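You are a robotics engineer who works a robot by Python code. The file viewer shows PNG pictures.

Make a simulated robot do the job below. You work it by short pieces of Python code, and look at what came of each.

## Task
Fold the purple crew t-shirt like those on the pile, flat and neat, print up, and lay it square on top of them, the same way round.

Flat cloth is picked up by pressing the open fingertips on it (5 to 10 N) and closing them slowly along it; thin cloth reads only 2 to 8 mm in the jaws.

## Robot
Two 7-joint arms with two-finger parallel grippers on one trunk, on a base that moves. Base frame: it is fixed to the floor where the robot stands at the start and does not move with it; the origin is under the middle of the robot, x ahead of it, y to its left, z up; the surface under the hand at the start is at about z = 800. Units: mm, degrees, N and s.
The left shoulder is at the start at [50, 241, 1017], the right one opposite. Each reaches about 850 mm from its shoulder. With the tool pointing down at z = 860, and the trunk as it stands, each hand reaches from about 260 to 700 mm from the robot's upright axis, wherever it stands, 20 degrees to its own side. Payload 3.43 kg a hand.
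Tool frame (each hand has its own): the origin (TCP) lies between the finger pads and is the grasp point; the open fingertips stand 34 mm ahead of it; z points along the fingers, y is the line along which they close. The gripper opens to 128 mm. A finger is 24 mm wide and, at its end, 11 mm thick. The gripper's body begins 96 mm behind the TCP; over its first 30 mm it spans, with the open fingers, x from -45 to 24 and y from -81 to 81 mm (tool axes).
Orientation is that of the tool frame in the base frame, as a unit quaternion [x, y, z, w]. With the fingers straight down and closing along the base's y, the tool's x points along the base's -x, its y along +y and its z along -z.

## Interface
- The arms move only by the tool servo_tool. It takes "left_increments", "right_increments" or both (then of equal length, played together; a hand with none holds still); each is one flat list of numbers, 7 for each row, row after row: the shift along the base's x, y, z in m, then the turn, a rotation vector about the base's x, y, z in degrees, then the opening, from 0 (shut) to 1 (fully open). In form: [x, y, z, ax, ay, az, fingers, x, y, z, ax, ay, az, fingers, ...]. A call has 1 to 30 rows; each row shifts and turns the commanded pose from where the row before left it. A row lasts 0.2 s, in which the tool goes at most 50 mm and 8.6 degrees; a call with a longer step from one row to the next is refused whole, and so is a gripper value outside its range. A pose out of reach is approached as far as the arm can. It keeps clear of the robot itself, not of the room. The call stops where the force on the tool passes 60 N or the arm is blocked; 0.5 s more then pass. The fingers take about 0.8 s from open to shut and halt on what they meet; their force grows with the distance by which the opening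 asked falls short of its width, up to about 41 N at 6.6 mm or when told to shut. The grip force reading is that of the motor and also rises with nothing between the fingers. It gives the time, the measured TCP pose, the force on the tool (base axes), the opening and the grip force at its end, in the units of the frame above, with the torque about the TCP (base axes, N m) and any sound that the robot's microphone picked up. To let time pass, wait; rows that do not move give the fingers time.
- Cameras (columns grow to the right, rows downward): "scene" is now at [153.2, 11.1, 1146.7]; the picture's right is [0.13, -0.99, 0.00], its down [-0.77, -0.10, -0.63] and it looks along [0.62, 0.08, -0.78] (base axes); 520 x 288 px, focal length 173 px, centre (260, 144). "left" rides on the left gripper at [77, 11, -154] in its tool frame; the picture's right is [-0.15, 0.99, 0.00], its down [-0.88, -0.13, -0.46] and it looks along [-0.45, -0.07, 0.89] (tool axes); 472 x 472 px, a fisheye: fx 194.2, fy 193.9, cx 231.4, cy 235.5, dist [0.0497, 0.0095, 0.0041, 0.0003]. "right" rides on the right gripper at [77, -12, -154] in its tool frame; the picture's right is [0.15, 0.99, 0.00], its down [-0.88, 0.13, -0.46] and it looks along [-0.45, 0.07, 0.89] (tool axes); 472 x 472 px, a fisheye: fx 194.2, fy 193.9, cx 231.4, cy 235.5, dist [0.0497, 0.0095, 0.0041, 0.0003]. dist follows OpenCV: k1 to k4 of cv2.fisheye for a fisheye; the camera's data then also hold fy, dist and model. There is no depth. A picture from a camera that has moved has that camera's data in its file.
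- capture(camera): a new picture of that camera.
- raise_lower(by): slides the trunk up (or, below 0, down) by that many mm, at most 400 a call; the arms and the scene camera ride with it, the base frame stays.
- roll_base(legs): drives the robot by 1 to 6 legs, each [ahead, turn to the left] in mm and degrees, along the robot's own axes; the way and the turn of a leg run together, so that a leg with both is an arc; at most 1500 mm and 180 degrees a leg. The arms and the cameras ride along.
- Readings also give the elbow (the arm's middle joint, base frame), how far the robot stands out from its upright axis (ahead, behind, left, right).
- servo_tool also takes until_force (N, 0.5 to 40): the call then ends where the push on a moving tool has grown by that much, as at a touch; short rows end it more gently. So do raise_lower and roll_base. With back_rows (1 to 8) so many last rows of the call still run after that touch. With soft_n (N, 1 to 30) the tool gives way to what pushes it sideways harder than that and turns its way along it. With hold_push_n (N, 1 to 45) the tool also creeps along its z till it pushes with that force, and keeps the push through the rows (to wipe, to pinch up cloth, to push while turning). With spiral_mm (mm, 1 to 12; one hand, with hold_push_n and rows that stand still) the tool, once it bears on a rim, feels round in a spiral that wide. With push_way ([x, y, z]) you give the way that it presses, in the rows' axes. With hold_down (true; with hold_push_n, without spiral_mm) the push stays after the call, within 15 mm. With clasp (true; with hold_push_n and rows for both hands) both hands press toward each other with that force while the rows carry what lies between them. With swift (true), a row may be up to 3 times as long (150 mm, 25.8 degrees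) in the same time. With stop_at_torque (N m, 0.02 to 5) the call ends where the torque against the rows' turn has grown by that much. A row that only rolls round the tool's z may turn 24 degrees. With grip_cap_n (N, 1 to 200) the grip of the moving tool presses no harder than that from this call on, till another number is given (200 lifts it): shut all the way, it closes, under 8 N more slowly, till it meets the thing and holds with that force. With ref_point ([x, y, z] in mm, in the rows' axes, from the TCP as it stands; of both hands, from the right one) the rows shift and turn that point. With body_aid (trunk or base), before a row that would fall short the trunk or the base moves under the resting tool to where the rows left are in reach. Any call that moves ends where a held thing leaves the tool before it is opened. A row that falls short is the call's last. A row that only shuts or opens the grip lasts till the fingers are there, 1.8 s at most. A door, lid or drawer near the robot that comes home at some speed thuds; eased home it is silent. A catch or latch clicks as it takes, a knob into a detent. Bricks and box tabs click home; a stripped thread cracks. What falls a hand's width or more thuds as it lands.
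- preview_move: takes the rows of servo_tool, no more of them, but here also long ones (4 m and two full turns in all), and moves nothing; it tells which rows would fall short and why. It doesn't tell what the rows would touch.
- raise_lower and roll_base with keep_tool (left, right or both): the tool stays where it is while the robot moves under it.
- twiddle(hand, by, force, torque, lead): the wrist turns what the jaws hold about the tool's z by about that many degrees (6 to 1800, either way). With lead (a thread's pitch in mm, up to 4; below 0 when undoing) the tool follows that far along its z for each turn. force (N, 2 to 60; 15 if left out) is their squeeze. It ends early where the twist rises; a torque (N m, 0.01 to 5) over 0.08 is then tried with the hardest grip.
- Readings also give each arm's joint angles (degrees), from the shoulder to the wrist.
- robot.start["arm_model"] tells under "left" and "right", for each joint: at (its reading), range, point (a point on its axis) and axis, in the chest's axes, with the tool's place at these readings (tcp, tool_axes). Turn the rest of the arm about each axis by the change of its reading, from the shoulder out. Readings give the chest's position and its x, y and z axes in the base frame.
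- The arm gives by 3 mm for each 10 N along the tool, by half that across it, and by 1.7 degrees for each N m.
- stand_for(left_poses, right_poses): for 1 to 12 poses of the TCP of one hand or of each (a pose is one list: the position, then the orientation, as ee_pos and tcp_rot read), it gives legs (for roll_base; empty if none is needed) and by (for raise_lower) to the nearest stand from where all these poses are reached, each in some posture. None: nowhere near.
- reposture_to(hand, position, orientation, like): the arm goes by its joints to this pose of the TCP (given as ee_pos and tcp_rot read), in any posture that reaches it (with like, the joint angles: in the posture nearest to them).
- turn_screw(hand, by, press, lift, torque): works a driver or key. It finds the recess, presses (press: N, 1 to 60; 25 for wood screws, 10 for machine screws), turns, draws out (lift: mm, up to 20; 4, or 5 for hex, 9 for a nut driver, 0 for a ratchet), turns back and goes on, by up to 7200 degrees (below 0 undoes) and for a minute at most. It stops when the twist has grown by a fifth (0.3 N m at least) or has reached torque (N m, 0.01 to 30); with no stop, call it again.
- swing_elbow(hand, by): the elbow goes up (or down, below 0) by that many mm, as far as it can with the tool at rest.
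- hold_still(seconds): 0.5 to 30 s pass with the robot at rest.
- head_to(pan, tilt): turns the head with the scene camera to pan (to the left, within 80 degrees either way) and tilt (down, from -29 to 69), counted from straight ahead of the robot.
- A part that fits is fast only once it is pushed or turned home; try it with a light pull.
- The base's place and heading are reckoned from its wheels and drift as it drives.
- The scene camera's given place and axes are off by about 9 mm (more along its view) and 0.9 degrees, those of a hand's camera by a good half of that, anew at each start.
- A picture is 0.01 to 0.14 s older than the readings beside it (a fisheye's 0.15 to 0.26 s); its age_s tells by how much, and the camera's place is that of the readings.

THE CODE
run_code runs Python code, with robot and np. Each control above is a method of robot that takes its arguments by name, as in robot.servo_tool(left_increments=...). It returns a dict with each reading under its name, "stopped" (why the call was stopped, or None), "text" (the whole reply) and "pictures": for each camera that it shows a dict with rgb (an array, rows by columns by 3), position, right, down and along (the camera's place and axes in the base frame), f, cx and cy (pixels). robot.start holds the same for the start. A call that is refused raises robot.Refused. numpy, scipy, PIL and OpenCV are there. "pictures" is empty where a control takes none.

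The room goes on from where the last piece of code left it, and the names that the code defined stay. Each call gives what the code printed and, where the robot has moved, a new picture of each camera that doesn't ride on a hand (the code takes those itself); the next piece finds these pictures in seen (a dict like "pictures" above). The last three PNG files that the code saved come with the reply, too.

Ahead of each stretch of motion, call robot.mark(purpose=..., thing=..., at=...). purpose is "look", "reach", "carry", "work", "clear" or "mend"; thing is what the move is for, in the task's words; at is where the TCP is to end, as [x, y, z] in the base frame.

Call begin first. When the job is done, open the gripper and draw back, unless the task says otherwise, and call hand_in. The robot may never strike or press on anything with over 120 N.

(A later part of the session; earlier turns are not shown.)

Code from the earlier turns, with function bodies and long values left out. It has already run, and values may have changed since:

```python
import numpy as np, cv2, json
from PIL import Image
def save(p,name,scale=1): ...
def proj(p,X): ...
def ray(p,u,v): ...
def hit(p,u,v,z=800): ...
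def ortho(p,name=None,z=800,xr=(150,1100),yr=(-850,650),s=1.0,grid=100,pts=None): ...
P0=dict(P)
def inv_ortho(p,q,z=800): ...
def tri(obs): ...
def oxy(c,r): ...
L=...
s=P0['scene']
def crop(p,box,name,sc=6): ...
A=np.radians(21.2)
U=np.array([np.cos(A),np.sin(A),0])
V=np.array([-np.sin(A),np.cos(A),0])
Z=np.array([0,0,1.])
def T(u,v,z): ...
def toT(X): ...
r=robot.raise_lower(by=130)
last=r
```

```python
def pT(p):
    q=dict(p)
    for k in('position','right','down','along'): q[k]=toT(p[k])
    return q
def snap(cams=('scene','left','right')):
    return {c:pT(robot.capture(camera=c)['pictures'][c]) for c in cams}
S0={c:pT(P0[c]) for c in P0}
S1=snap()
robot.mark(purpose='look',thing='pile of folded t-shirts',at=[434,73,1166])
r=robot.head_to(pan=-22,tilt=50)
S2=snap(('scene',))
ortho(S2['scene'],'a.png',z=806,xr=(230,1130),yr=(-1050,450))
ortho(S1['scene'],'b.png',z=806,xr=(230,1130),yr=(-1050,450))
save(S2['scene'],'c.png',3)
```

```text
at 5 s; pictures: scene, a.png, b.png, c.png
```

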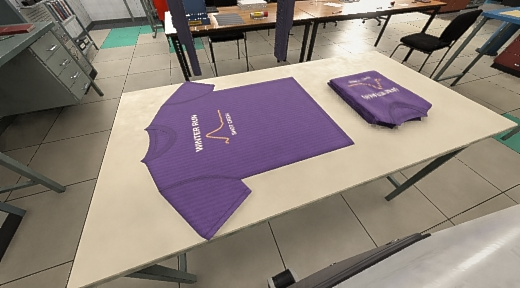

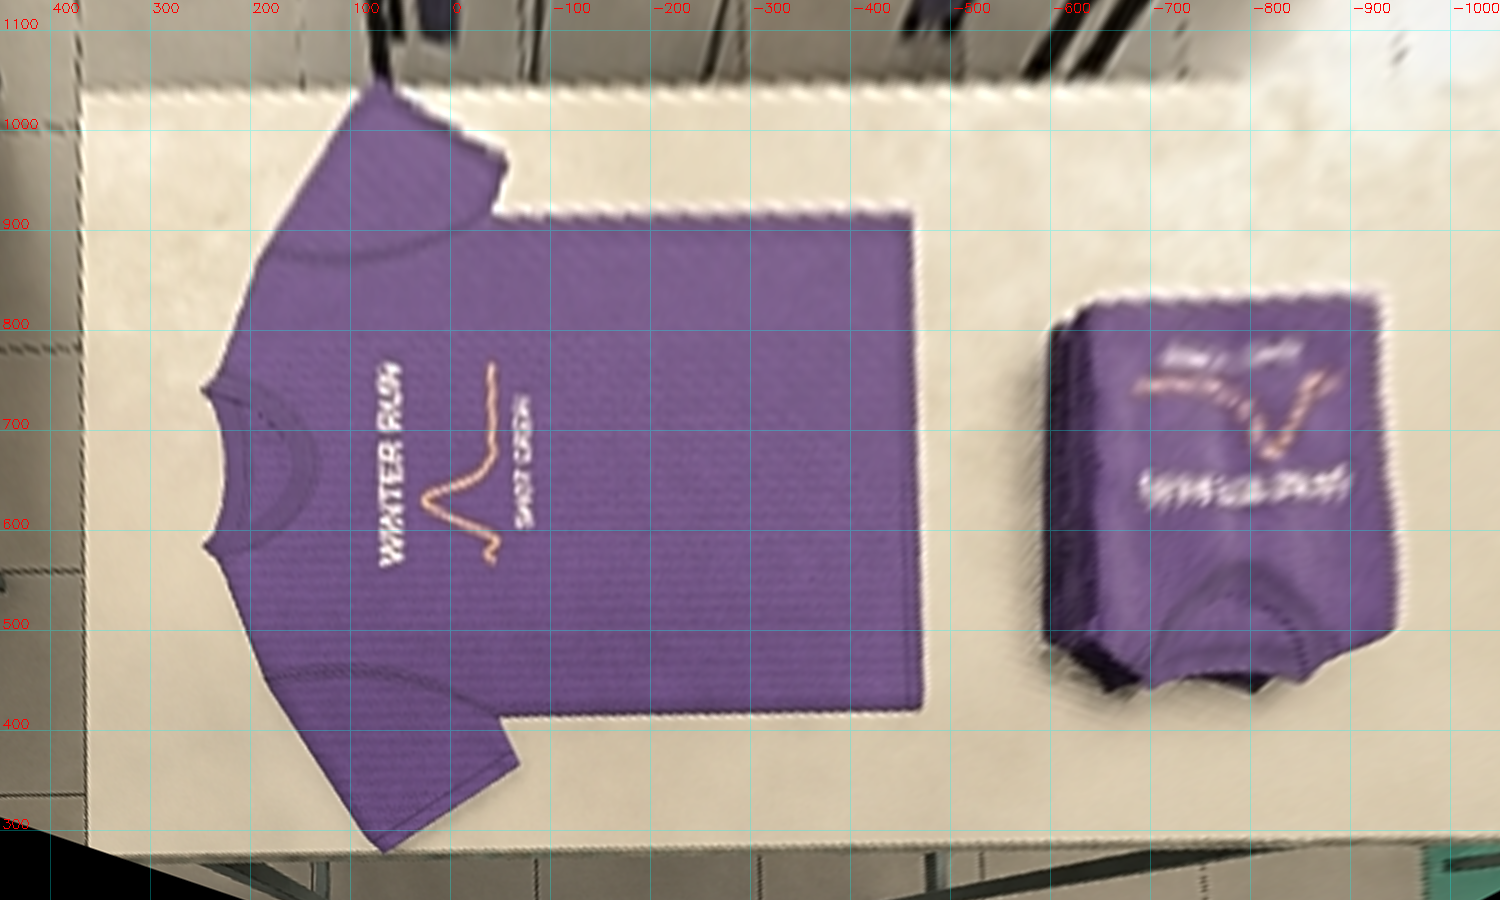

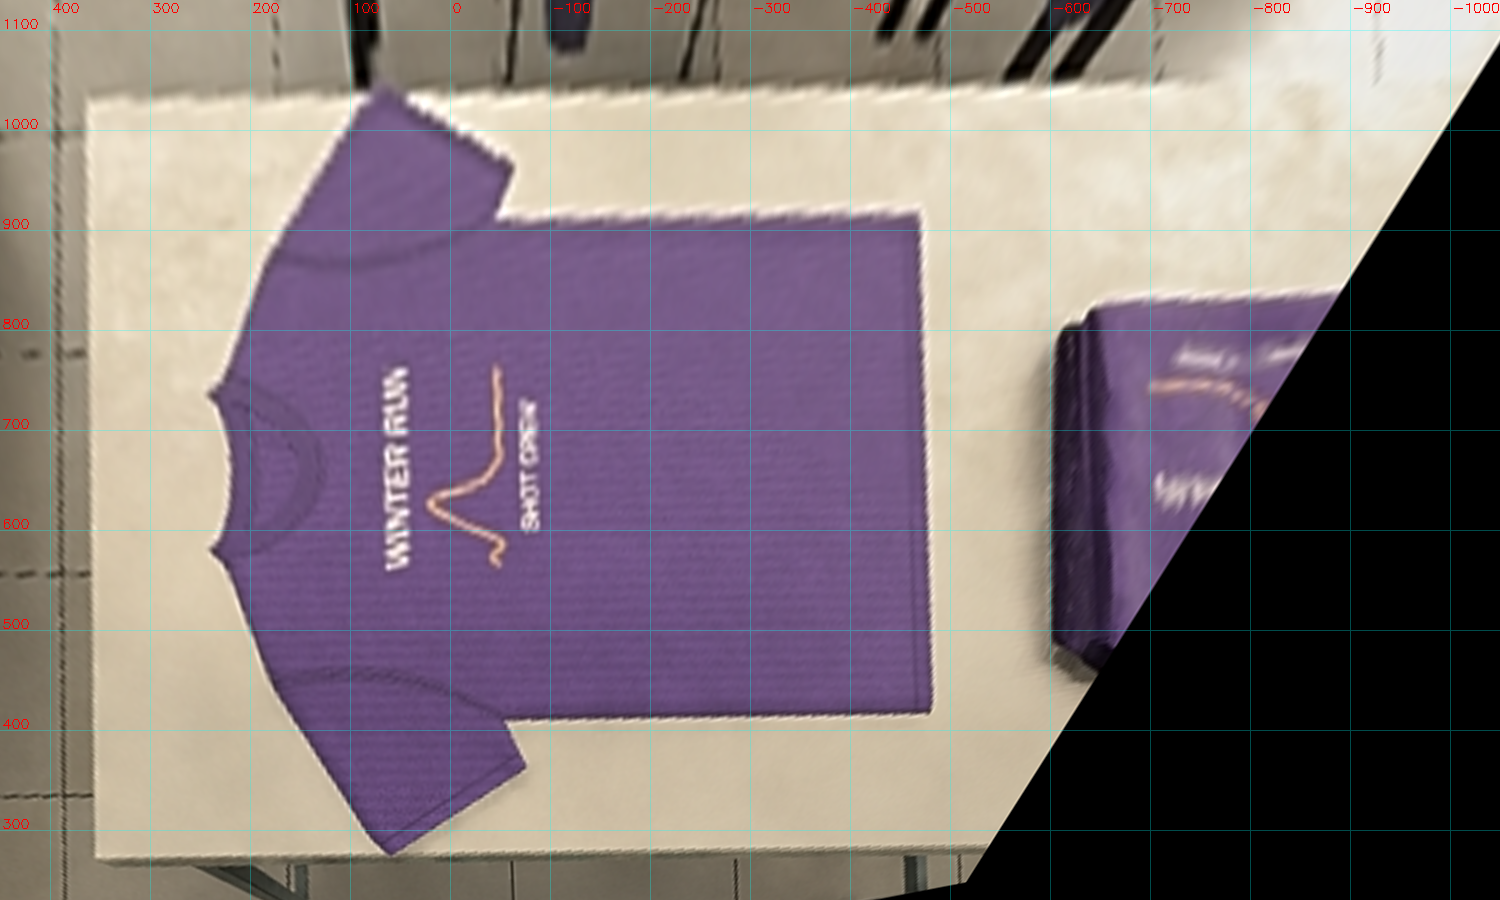

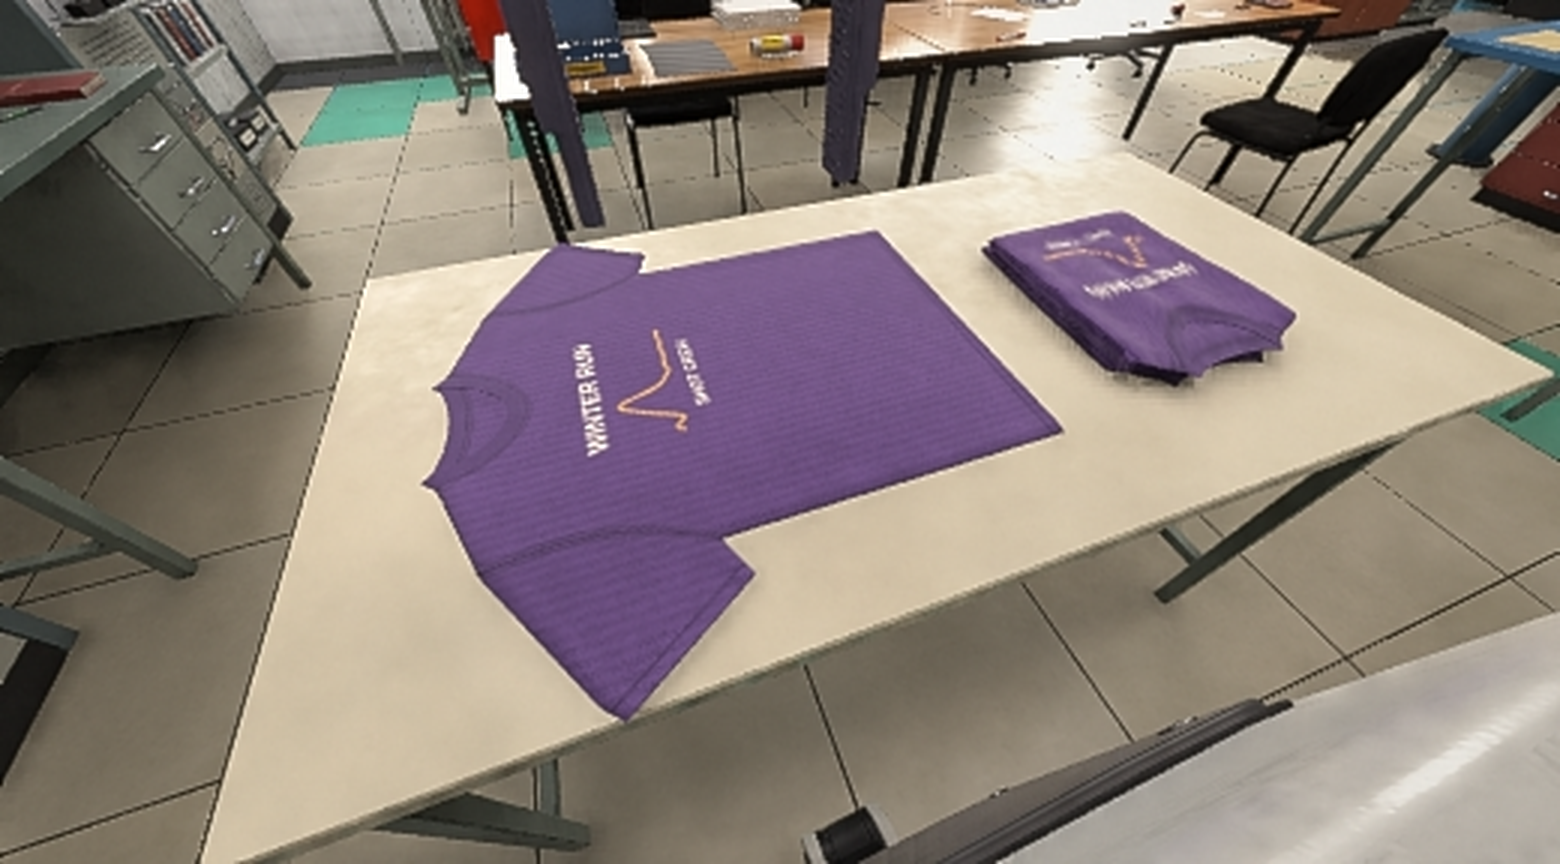

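```python
from scipy.spatial.transform import Rotation as R
from scipy.optimize import least_squares
ortho(S1['left'],'a.png',z=806,xr=(230,1130),yr=(-1050,450))
ortho(S1['right'],'b.png',z=806,xr=(230,1130),yr=(-1050,450))
crop(S2['scene'],(315,60,445,140),'c.png',10)
print(S2['scene']['position'],S1['scene']['position'])
```

```text
[ 150.6842999   -23.26567781 1278.1       ] [ 152.45837406   20.02234203 1276.4       ]
at 5 s; pictures: a.png, b.png, c.png
```

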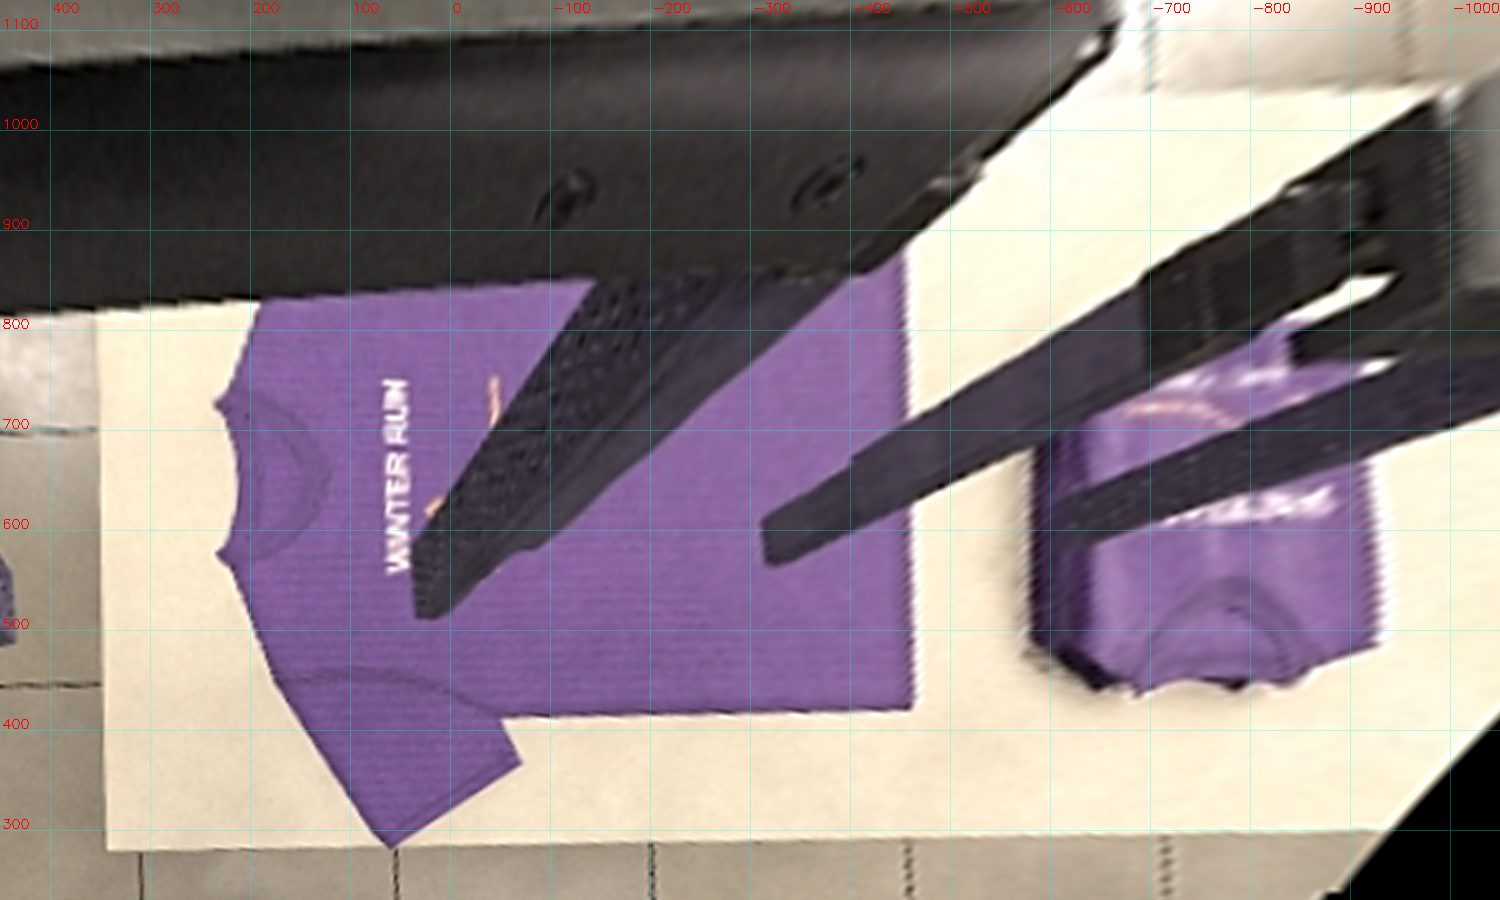

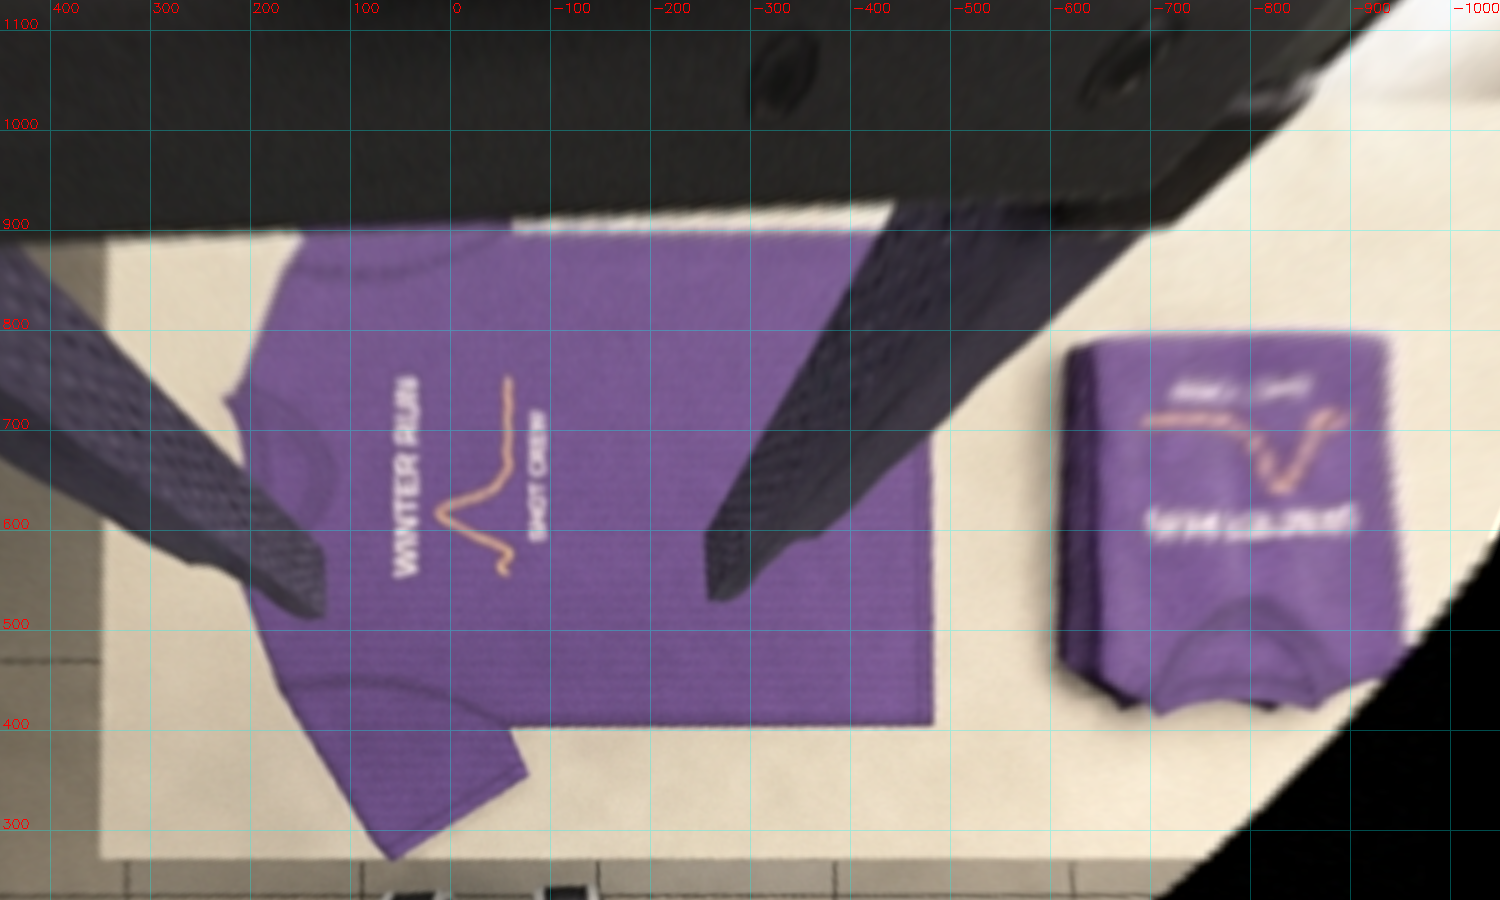

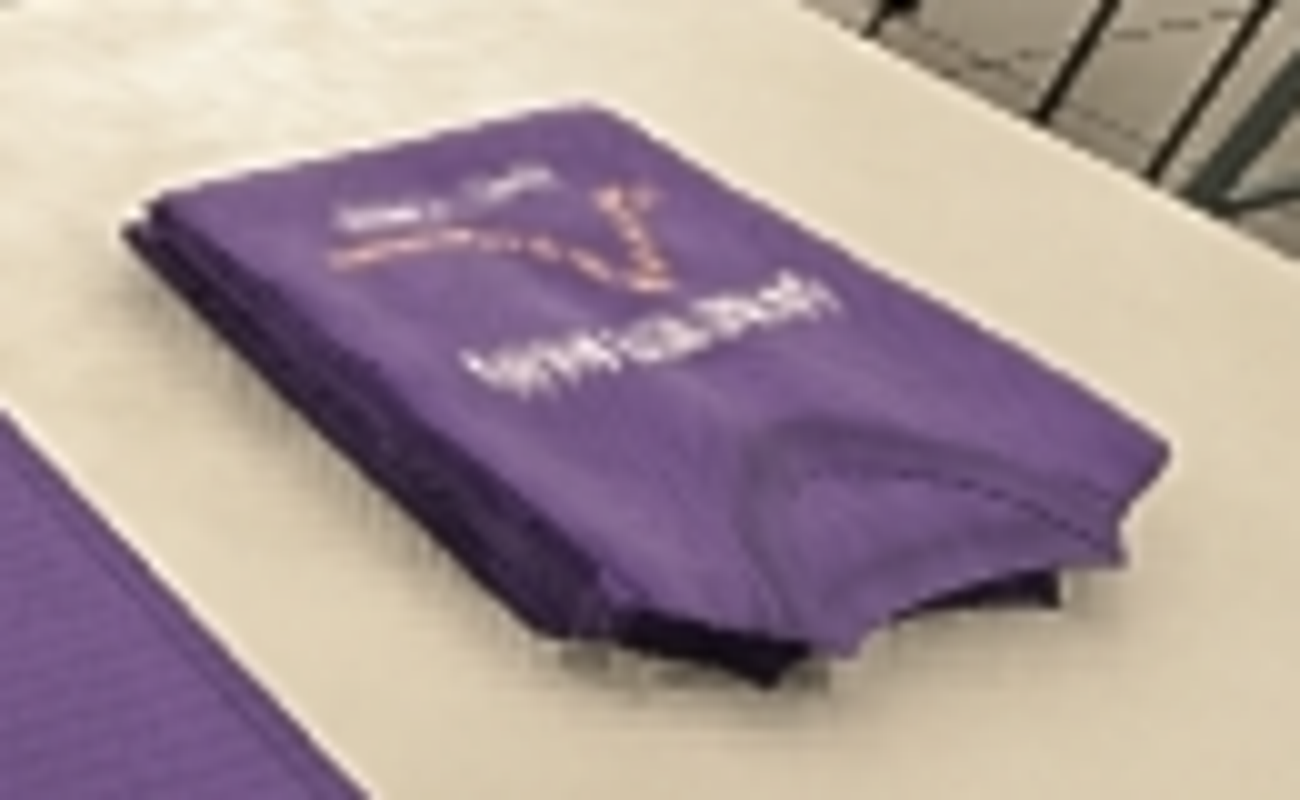

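```python
def o0(c,pt): return proj(P0[c],[1100-pt[1],650-pt[0],800])
def o1(p,pt): return proj(p,[1130-pt[1],450-pt[0],806])
D0={'scene':dict(armpitN=(548,691),cuffinN=(584,728),cuffoutN=(486,862),collarN=(202,634),collarF=(144,485),peak=(394,510),hemN=(950,529),hemF=(758,58),armpitF=(356,215),lineEnd=(411,352)),
'left':dict(armpitN=(553,695),cuffinN=(589,730),cuffoutN=(494,857),collarN=(226,642),peak=(410,524)),
'right':dict(armpitN=(551,700),cuffinN=(585,739),cuffoutN=(486,869),collarN=(212,639),collarF=(159,492),peak=(402,521))}
D1={'scene':dict(armpitN=(504,720),cuffinN=(526,767),cuffoutN=(390,855),collarN=(210,550),collarF=(208,394),peak=(428,503),hemN=(932,712),hemF=(920,211),armpitF=(496,218),lineEnd=(496,365),tNL=(96,857)),
'left':dict(armpitN=(502,718),cuffinN=(523,763),cuffoutN=(390,849),collarN=(217,554),collarF=(214,404),hemN=(914,708),lineEnd=(494,376),tNL=(107,851)),
'right':dict(armpitN=(510,727),cuffinN=(528,775),cuffoutN=(393,861),collarF=(222,399),peak=(437,513),hemN=(934,724),lineEnd=(508,377),tNL=(101,859))}
D2={'scene':dict(armpitN=(500,717),cuffinN=(520,764),cuffoutN=(384,853),collarN=(203,546),collarF=(201,389),peak=(422,500),hemN=(923,709),hemF=(912,212),armpitF=(492,215),lineEnd=(491,363),tNL=(88,851))}
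OBS=[]
for c in D0:
    for k,pt in D0[c].items(): OBS.append((c,S0[c],k,o0(c,pt),0))
for c in D1:
    for k,pt in D1[c].items(): OBS.append((c,S1[c],k,o1(S1[c],pt),1))
for k,pt in D2['scene'].items(): OBS.append(('scene',S2['scene'],k,o1(S2['scene'],pt),1))
# pile landmarks (free z)
for c,S,d in [('scene',S2,dict(pPeak=(1272,457),pEnd=(1135,386),pColL=(1150,689),pColR=(1302,681),pLowL=(1110,692),pLowR=(1256,692))),
              ('right',S1,dict(pPeak=(1280,492),pEnd=(1143,423),pColL=(1160,717),pColR=(1315,711),pLowL=(1124,709),pLowR=(1274,710))),
              ('left',S1,dict(pEnd=(1125,410),pColL=(1138,697),pColR=(1292,688),pLowL=(1098,690),pLowR=(1242,692)))]:
    for k,pt in d.items(): OBS.append((c,S[c],k,o1(S[c],pt),1))
names=sorted({o[2] for o in OBS})
def corr(p,x):
    M=np.stack([p['right'],p['down'],p['along']],1)
    q=dict(p); q['position']=p['position']+M@x[:3]
    M2=M@R.from_rotvec(np.radians(x[3:6])).as_matrix()
    q['right'],q['down'],q['along']=M2.T
    return q
ci={'scene':0,'left':6,'right':12}
def tool(r,h):
    return np.array(r[h+'_ee_pos']),R.from_quat(r[h+'_tcp_rot'])
pr,Rr=tool(last,'right')
FT=[(toT(pr+Rr.apply([0,69.5,34])),np.array([593/3-.33,223/3-.33])),(toT(pr+Rr.apply([0,-69.5,34])),np.array([845/3-.33,180/3-.33]))]
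print([proj(S2['scene'],f[0]) for f in FT],[f[1] for f in FT])
def res(x):
    X={n:x[22+3*i:25+3*i] for i,n in enumerate(names)}
    out=[]
    Rb=R.from_euler('z',x[20],degrees=True)
    for c,p,k,uv,st in OBS:
        Y=X[k] if st else Rb.apply(X[k])+[x[18],x[19],0]
        out+=list((proj(corr(p,x[ci[c]:ci[c]+6]),Y)-uv)/(0.9 if k[0]=='p' and k!='peak' else 0.5))
    for Y,uv in FT: out+=list((proj(corr(S2['scene'],x[:6]),Y)-uv)/1.2)
    out+=list(x[:6]/[5,5,8,.6,.6,.6])+list(x[6:12]/[3,3,4,.4,.4,.4])+list(x[12:18]/[3,3,4,.4,.4,.4])+list(x[18:21]/[3,3,.4])
    for n in names:
        if n=='tNL': out.append((X[n][2]-x[21])/.5)
        elif n[0]!='p' or n=='peak': out.append((X[n][2]-x[21]-4)/2)
    out.append((x[21]-800)/4)
    return np.array(out)
x0=np.zeros(22+3*len(names)); x0[21]=800
for i,n in enumerate(names):
    o=[o for o in OBS if o[2]==n][0]; x0[22+3*i:25+3*i]=hit(o[1],*o[3],z=806)
sol=least_squares(res,x0,loss='soft_l1'); x=sol.x
print(np.std(sol.fun),x[:22].round(2))
LM={n:x[22+3*i:25+3*i] for i,n in enumerate(names)}
for n in names: print(n,LM[n].round(1))
CAL={c:x[ci[c]:ci[c]+6].copy() for c in ci}
```

```text
[array([202.74581534,  78.45589524]), array([279.97634545,  63.54070724])] [array([197.33666667,  74.00333333]), array([281.33666667,  59.67      ])]
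0.5742373699801272 [ 3.1400e+00  3.3700e+00  1.4150e+01  4.5000e-01  1.6000e-01 -1.3000e-01
  6.0000e-02  2.1300e+00 -7.2400e+00 -3.7000e-01  7.0000e-02  1.0000e-01
  4.5000e-01  1.9400e+00  1.2260e+01 -9.0000e-01  3.2000e-01 -7.6000e-01
 -4.6000e-01  9.0000e-01 -3.7000e-01  7.9952e+02]
armpitF [914.4 -48.2 803.5]
armpitN [416.4 -56.8 802.3]
collarF [739.9 236.2 802.7]
collarN [584.4 233.7 802.8]
cuffinN [369.4 -76.5 804.1]
cuffoutN [283.3  56.9 801.6]
hemF [ 922.8 -468.   803.5]
hemN [ 425.3 -475.8  803.2]
lineEnd [766.2 -49.1 804.1]
pColL [ 432.7 -671.2  824.4]
pColR [ 440.  -813.1  827.1]
pEnd [ 705.2 -642.3  836.5]
pLowL [ 443.4 -661.9  803.1]
pLowR [ 443.7 -808.5  803.1]
pPeak [ 641.8 -770.4  835.8]
peak [628.4  18.8 805.2]
tNL [282.2 346.5 799.6]
at 5 s; pictures: none, as the robot has not moved
```

```python
LMb={n:T(*LM[n]) for n in LM}
A=np.radians(22.15)
U=np.array([np.cos(A),np.sin(A),0]); V=np.array([-np.sin(A),np.cos(A),0])
LM={n:toT(LMb[n]) for n in LMb}
for n in names: print(n,LM[n].round(1))
def snap(cams=('scene','left','right')):
    return {c:pT(corr(robot.capture(camera=c)['pictures'][c],CAL[c])) for c in cams}
S3=snap()
ortho(S3['scene'],'a.png',z=803,xr=(230,1130),yr=(-1050,450))
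from scipy.spatial.transform import Slerp
def ori(yaw=0,tilt=0,side=0):
    # yaw 0: tool x (camera) to the left (+V); tilt>0: fingers point away from the robot; side>0 fingers point left
    R0=R.from_matrix(np.stack([V,U,-Z],1))
    return R.from_rotvec(-V*np.radians(tilt))*R.from_rotvec(U*np.radians(side))*R.from_rotvec(Z*np.radians(yaw))*R0
def tip(u,v,z,Ro): return (T(u,v,z)-Ro.apply([0,0,34]),Ro)
def rows_from(start,poses,grips):
    p,Ro=start; out=[]
    for (q,Rq),g in zip(poses,grips):
        out+=list((q-p)/1000)+list(np.degrees((Rq*Ro.inv()).as_rotvec()))+[float(g)]
        p,Ro=q,Rq
    return [float(a) for a in out]
def pv(h,poses,start=None):
    r=robot.preview_move(**{h+'_increments':rows_from(start or tool(last,h),poses,[0.4]*len(poses))})
    print(h,r['text']); return r
for h,v,yaws in [('left',168,[0]),('right',-460,[0,180])]:
  for yw in yaws:
    y0=yw-1 if yw else yw
    ps=[tip(480,v*0.8,1000,ori(45 if yw==0 else 135)),tip(529,v,860,ori(yw)),tip(529,v,800,ori(yw)),tip(600,v,1075,ori(yw,15)),tip(470,v,945,ori(yw,25)),tip(350,v,815,ori(yw,25)),tip(310,v,850,ori(yw,15)),tip(600,v,860,ori(yw,0))]
    print(yw); r=pv(h,ps)
print(r.keys())
```

```text
armpitF [913.5 -63.3 803.5]
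armpitN [415.4 -63.7 802.3]
collarF [743.7 223.9 802.7]
collarN [588.2 224.  802.8]
cuffinN [368.1 -82.6 804.1]
cuffoutN [284.2  52.2 801.6]
hemF [ 914.9 -483.2  803.5]
hemN [ 417.3 -482.8  803.2]
lineEnd [765.3 -61.8 804.1]
pColL [ 421.5 -678.2  824.4]
pColR [ 426.4 -820.3  827.1]
pEnd [ 694.4 -653.9  836.5]
pLowL [ 432.4 -669.2  803.1]
pLowR [ 430.3 -815.8  803.1]
pPeak [ 628.9 -780.9  835.8]
peak [628.6   8.4 805.2]
tNL [287.9 341.8 799.6]
0
left left hand would fall short: row 7 (row 7: joint 4 at its end (1 is at the shoulder); short by 44.0 mm and 8.0 degrees; another posture of the arm reaches the last pose; with body_aid the robot looks for a place from which the rows are in reach)
0
right every row is in reach
180
right right hand would fall short: row 1, 2, 3, 4, 5, 6, 7, 8 (row 1: joint 6, 7 at its end (1 is at the shoulder); short by 67.0 mm and 9.0 degrees; another posture of the arm reaches the last pose; with body_aid the robot looks for a place from which the rows are in reach)
dict_keys(['stopped', 'text', 'right hand would fall short', 'pictures'])
at 5 s; pictures: scene, a.png
```

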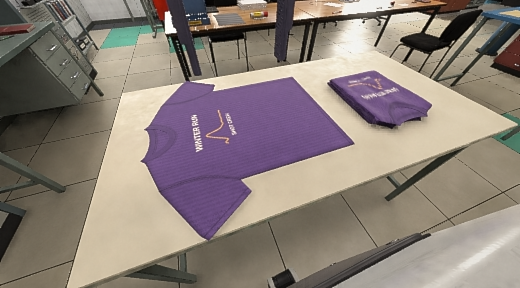

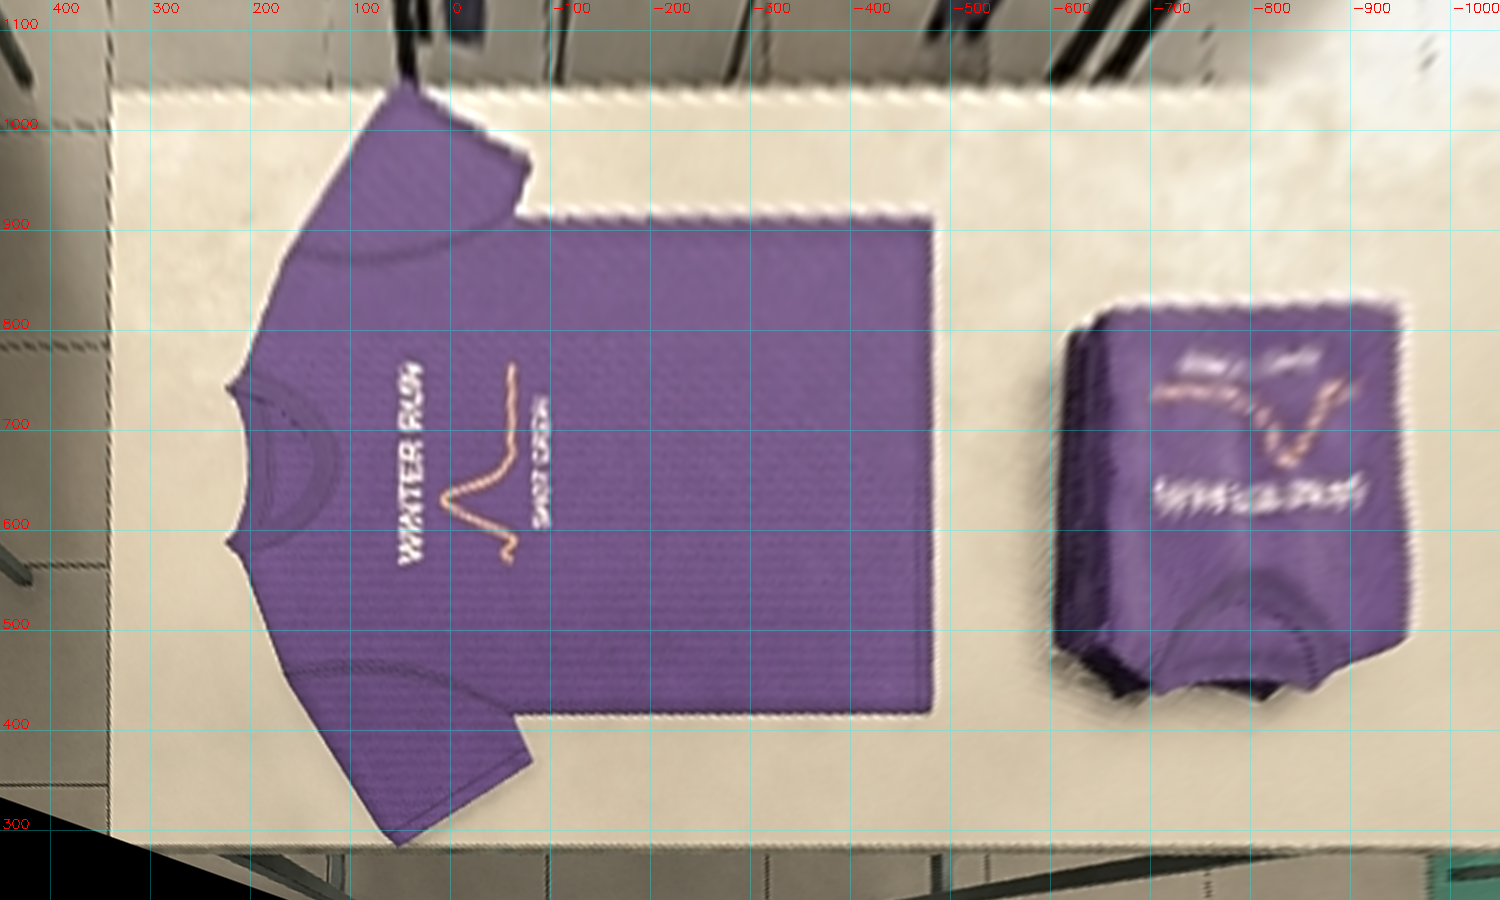

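```python
def ease(n,k=1.0):
    t=np.arange(1,n+1)/n; return (1-k)*t+k*(0.5-0.5*np.cos(np.pi*t))
def seg(p0,p1,n,via=None,k=0.7):
    sl=Slerp([0,1],R.concatenate([p0[1],p1[1]])); out=[]
    for t in ease(n,k):
        t=min(t,1)
        q=(1-t)*p0[0]+t*p1[0] if via is None else (1-t)**2*p0[0]+2*t*(1-t)*via+t*t*p1[0]
        out.append((q,sl(t)))
    return out
def tipT(r,h):
    p,Ro=tool(r,h); return toT(p+Ro.apply([0,0,34]))
def show(r):
    print('t',r['time'],'stopped',r['stopped'])
    for h in('left','right'):
        if h+'_ee_pos' in r: print(h,'tip',tipT(r,h).round(1),'F',toT(r[h+'_wrist_force']).round(1),'gap',r[h+'_finger_gap'],'grip',r[h+'_grasp_force'],'q',r[h+'_joint angles'])
    ex=[l for l in r['text'].split('\n') if not l.startswith(('left_','right_','time','chest axes','head pan'))]
    print(' | '.join(ex))
def go(Lp=None,Rp=None,gl=None,gr=None,prev=False,**kw):
    global last
    a={}
    for h,ps,g in(('left',Lp,gl),('right',Rp,gr)):
        if ps is None: continue
        g=[g]*len(ps) if np.isscalar(g) else g
        a[h+'_increments']=rows_from(tool(last,h),ps,g)
    for k,v in a.items():
        m=np.array(v).reshape(-1,7); print(k,len(m),'max step',(np.linalg.norm(m[:,:3],axis=1).max()*1000).round(1),np.linalg.norm(m[:,3:6],axis=1).max().round(1))
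    if prev:
        r=robot.preview_move(**a); print(r['text']); return r
    r=robot.servo_tool(**a,**kw); last={**last,**r}; show(r); return r
G=50/128
Lt=tip(525,163,825,ori()); Rt=tip(525,-461,825,ori())
n=18
Lp=seg(tool(last,'left'),Lt,n,via=T(520,170,1050)); Rp=seg(tool(last,'right'),Rt,n,via=T(510,-440,1080))
g=list(np.linspace(1,G,n))
r=go(Lp,Rp,g,g,prev=True)
if 'every row' in r['text']:
    robot.mark(purpose='reach',thing='purple crew t-shirt',at=Lt[0].tolist())
    go(Lp,Rp,g,g)
    S4=snap()
    save(S4['left'],'a.png',2); save(S4['right'],'b.png',2)
    a=ortho(S4['left'],z=803,xr=(380,760),yr=(-50,330),s=2,grid=50,pts=[(525,163)])
    b=ortho(S4['right'],z=803,xr=(380,760),yr=(-620,-240),s=2,grid=50,pts=[(525,-461)])
    Image.fromarray(np.hstack([a,b])).save('c.png')
```

```text
left_increments 18 max step 33.9 7.2
right_increments 18 max step 40.5 7.1
every row is in reach
left_increments 18 max step 33.9 7.2
right_increments 18 max step 40.5 7.1
t 9.5 stopped None
left tip [525.4 162.7 825.2] F [ 1.  -0.3  1. ] gap 49.9 grip 0.0 q [103.0, 22.6, -120.7, 79.6, 107.6, -67.7, -42.1]
right tip [ 524.7 -461.3  825. ] F [1.8 1.2 0.1] gap 50.2 grip 0.0 q [105.4, 59.7, -124.9, 71.9, -75.5, 72.2, -80.2]
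left joints allow a turn about the tool's z of: [130.0, -220.0] | right joints allow a turn about the tool's z of: [250.0, -90.0] | trunk travel left (down, up): [-319.0, 82.0] | robot x, y, heading: [1.8, 0.7, 24.8] | stands out: [600.0, 280.0, 420.0, 570.0] | chest position: [-0.1, -0.0, 1147.3]
at 9 s; pictures: scene, a.png, b.png, c.png
```

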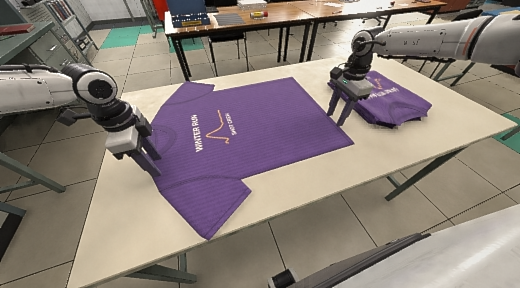

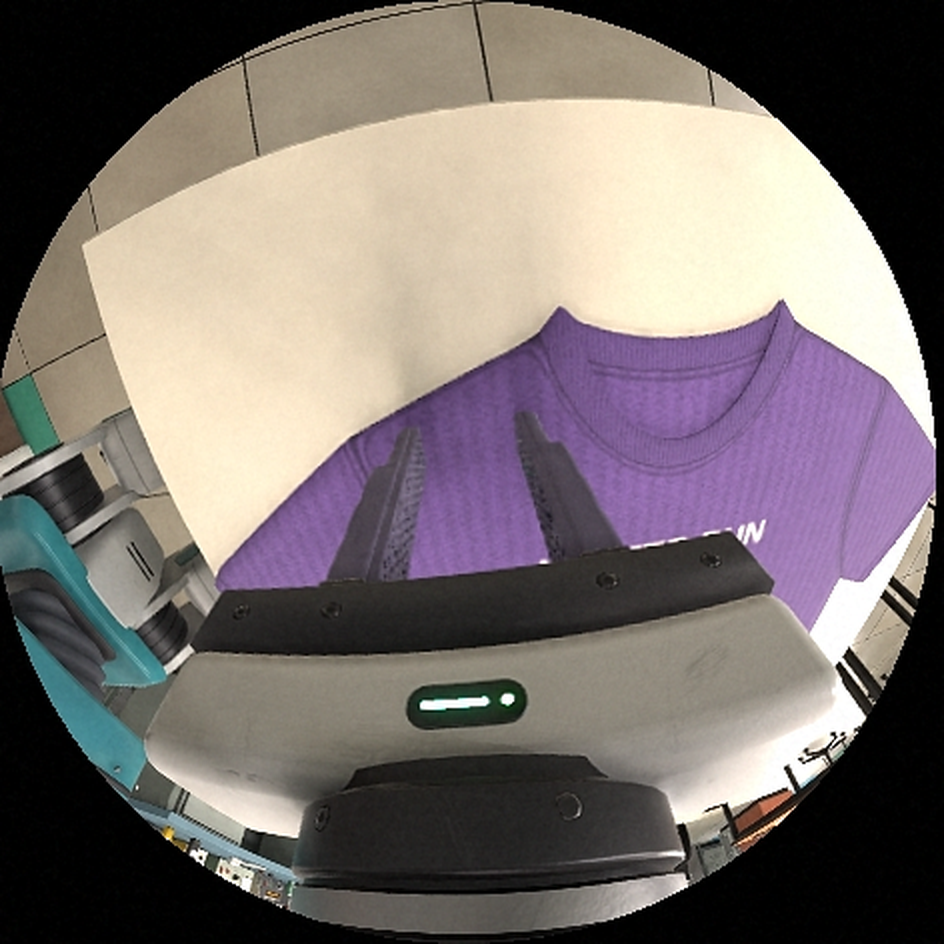

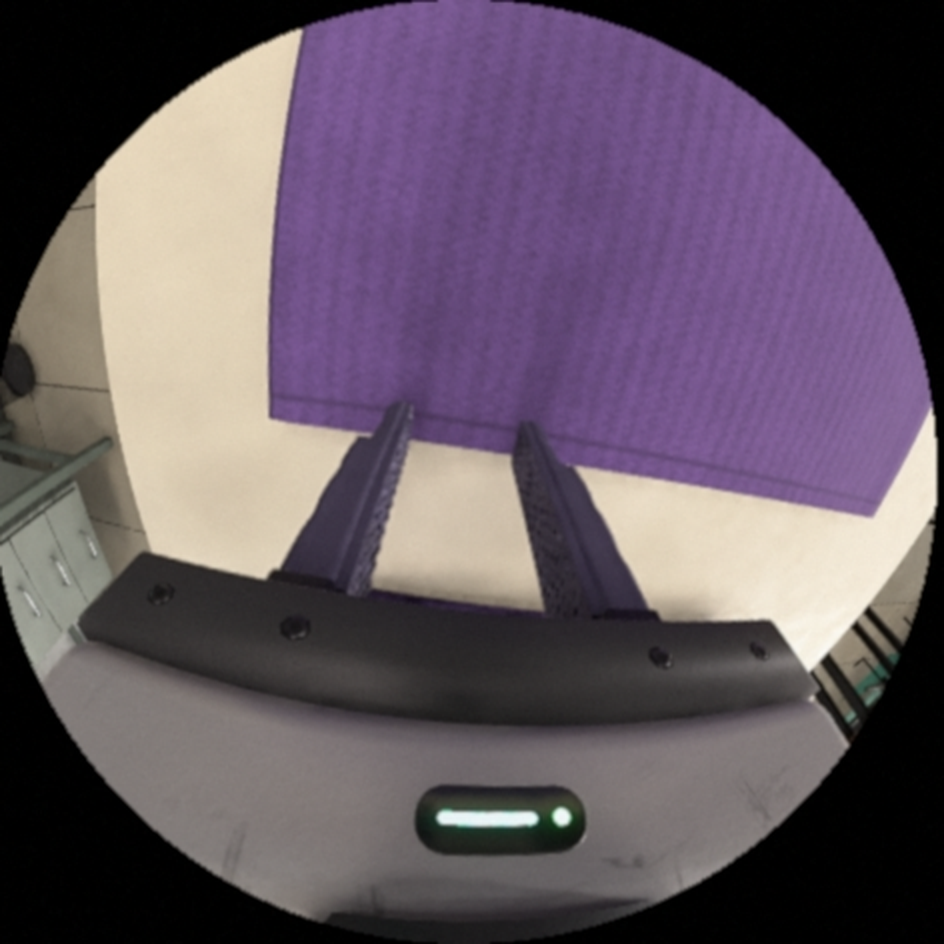

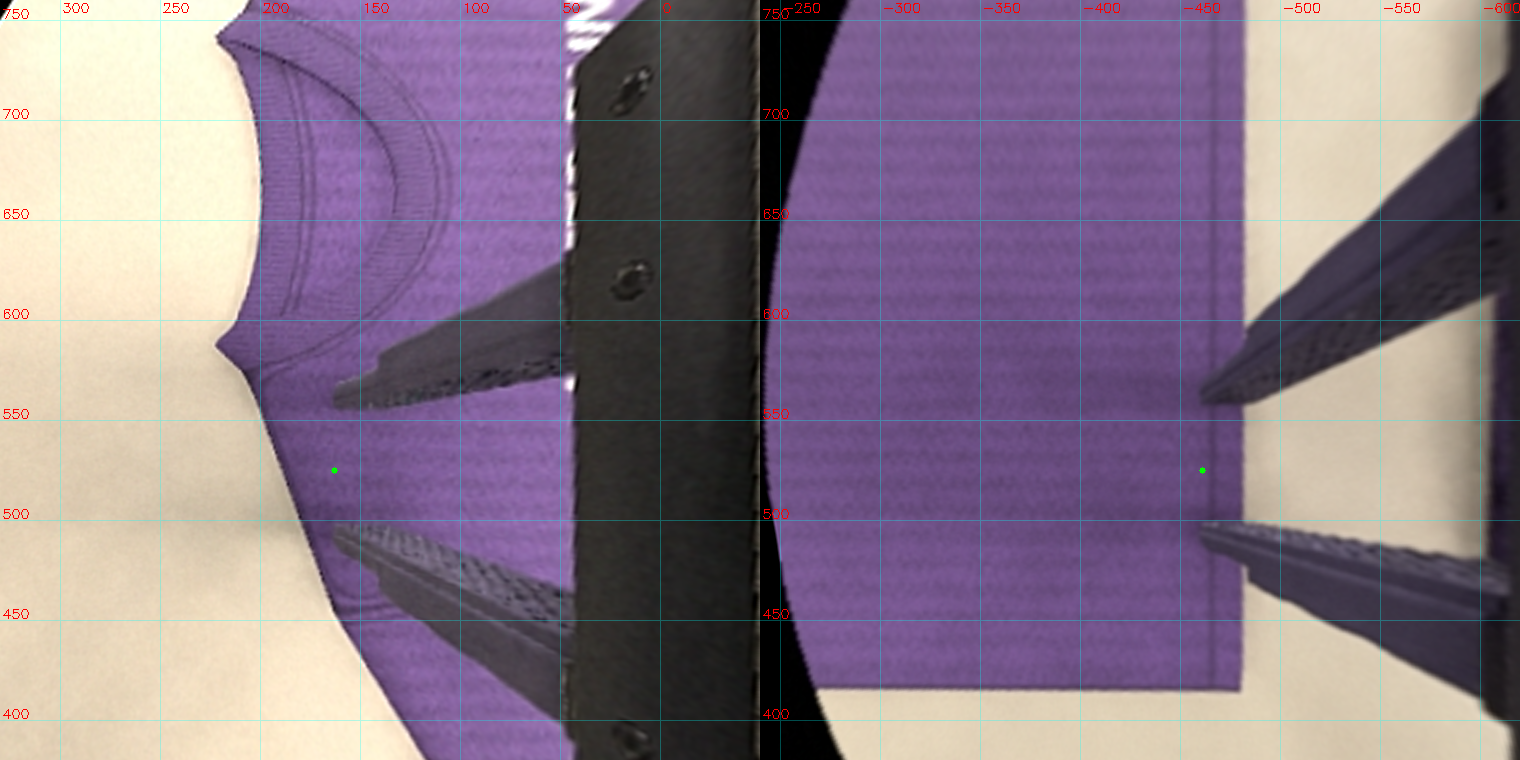

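```python
Lt=tip(525,164,805,ori()); Rt=tip(525,-462,805,ori())
robot.mark(purpose='reach',thing='purple crew t-shirt',at=Lt[0].tolist())
go(seg(tool(last,'left'),Lt,3),seg(tool(last,'right'),Rt,3),G,G)
def still(gs): return [float(a) for g in gs for a in [0,0,0,0,0,0,g]]
r=robot.servo_tool(left_increments=still([G]*5),right_increments=still([G]*5),hold_push_n=7); last={**last,**r}; show(r)
```

```text
left_increments 3 max step 9.1 0.1
right_increments 3 max step 9.0 0.1
t 10.6 stopped None
left tip [524.9 164.1 805. ] F [ 1.5 -2.3  0.2] gap 49.9 grip 0.0 q [100.7, 22.4, -121.1, 78.9, 106.1, -66.1, -41.8]
right tip [ 525.9 -461.7  805.9] F [ 0.3 -0.   1.3] gap 50.2 grip 0.1 q [102.5, 58.9, -124.7, 70.6, -75.3, 69.9, -80.2]
left joints allow a turn about the tool's z of: [130.0, -220.0] | right joints allow a turn about the tool's z of: [250.0, -90.0] | trunk travel left (down, up): [-319.0, 82.0] | robot x, y, heading: [1.8, 0.7, 24.8] | stands out: [600.0, 280.0, 420.0, 560.0] | chest position: [-0.0, -0.0, 1147.3]
t 11.9 stopped None
left tip [525.  163.9 802.6] F [-1.2 -0.7  7.2] gap 49.9 grip 0.1 q [100.3, 22.3, -121.0, 78.7, 105.8, -65.8, -41.8]
right tip [ 525.7 -461.8  803. ] F [ 0.3 -1.   7. ] gap 50.2 grip 0.0 q [102.0, 58.7, -124.7, 70.3, -75.3, 69.4, -80.3]
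left joints allow a turn about the tool's z of: [130.0, -220.0] | right joints allow a turn about the tool's z of: [250.0, -90.0] | trunk travel left (down, up): [-319.0, 82.0] | robot x, y, heading: [1.8, 0.7, 24.8] | stands out: [600.0, 280.0, 420.0, 560.0] | chest position: [-1.0, -0.1, 1147.3]
at 12 s; pictures: scene
```

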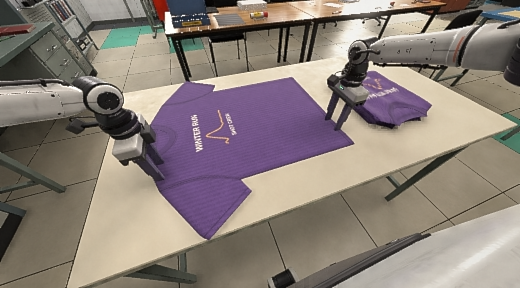

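```python
robot.mark(purpose='work',thing='purple crew t-shirt',at=list(last['left_ee_pos']))
gs=[g/128 for g in (45,40,35,30,25,20,15,8,0,0)]
r=robot.servo_tool(left_increments=still(gs),right_increments=still(gs),hold_push_n=7); last={**last,**r}; show(r)
S5=snap()
save(S5['left'],'a.png',2); save(S5['right'],'b.png',2)
```

```text
t 21.7 stopped None
left tip [525.7 163.2 802.7] F [-0.  -2.5  8.6] gap 6.7 grip 4.2 q [99.9, 22.5, -120.4, 78.5, 105.6, -66.0, -42.0]
right tip [ 526.  -461.6  802.9] F [1.3 0.1 6.8] gap 3.5 grip 40.8 q [101.7, 58.8, -124.2, 70.1, -75.4, 69.6, -80.6]
left joints allow a turn about the tool's z of: [130.0, -220.0] | right joints allow a turn about the tool's z of: [250.0, -90.0] | trunk travel left (down, up): [-319.0, 82.0] | robot x, y, heading: [1.8, 0.7, 24.8] | stands out: [600.0, 280.0, 420.0, 560.0] | chest position: [-1.1, -0.1, 1147.3]
at 22 s; pictures: scene, a.png, b.png
```

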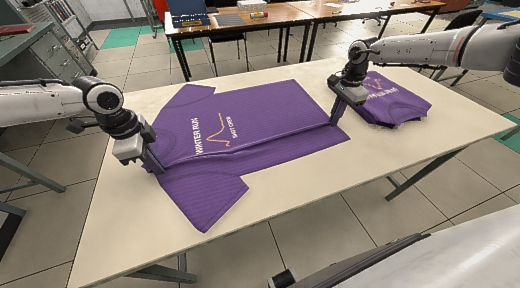

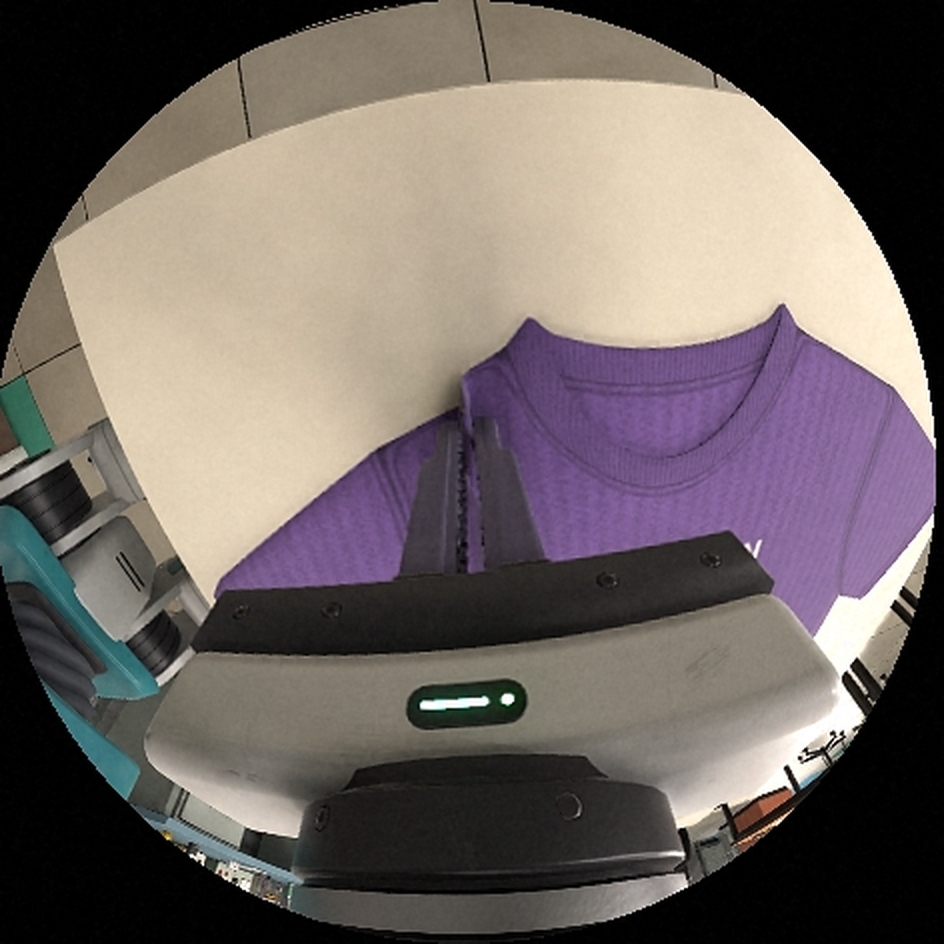

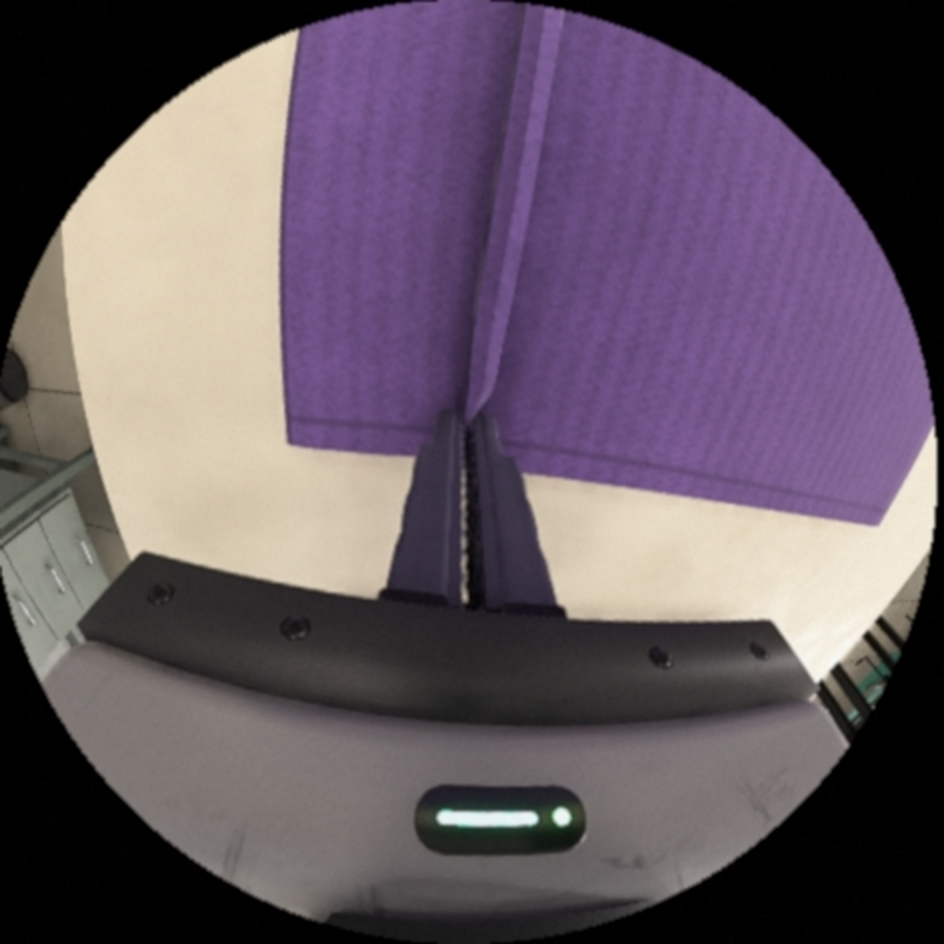

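```python
r=robot.capture(camera='scene'); print(r['text'])
```

```text
taken
at 22 s; pictures: none, as the robot has not moved
```

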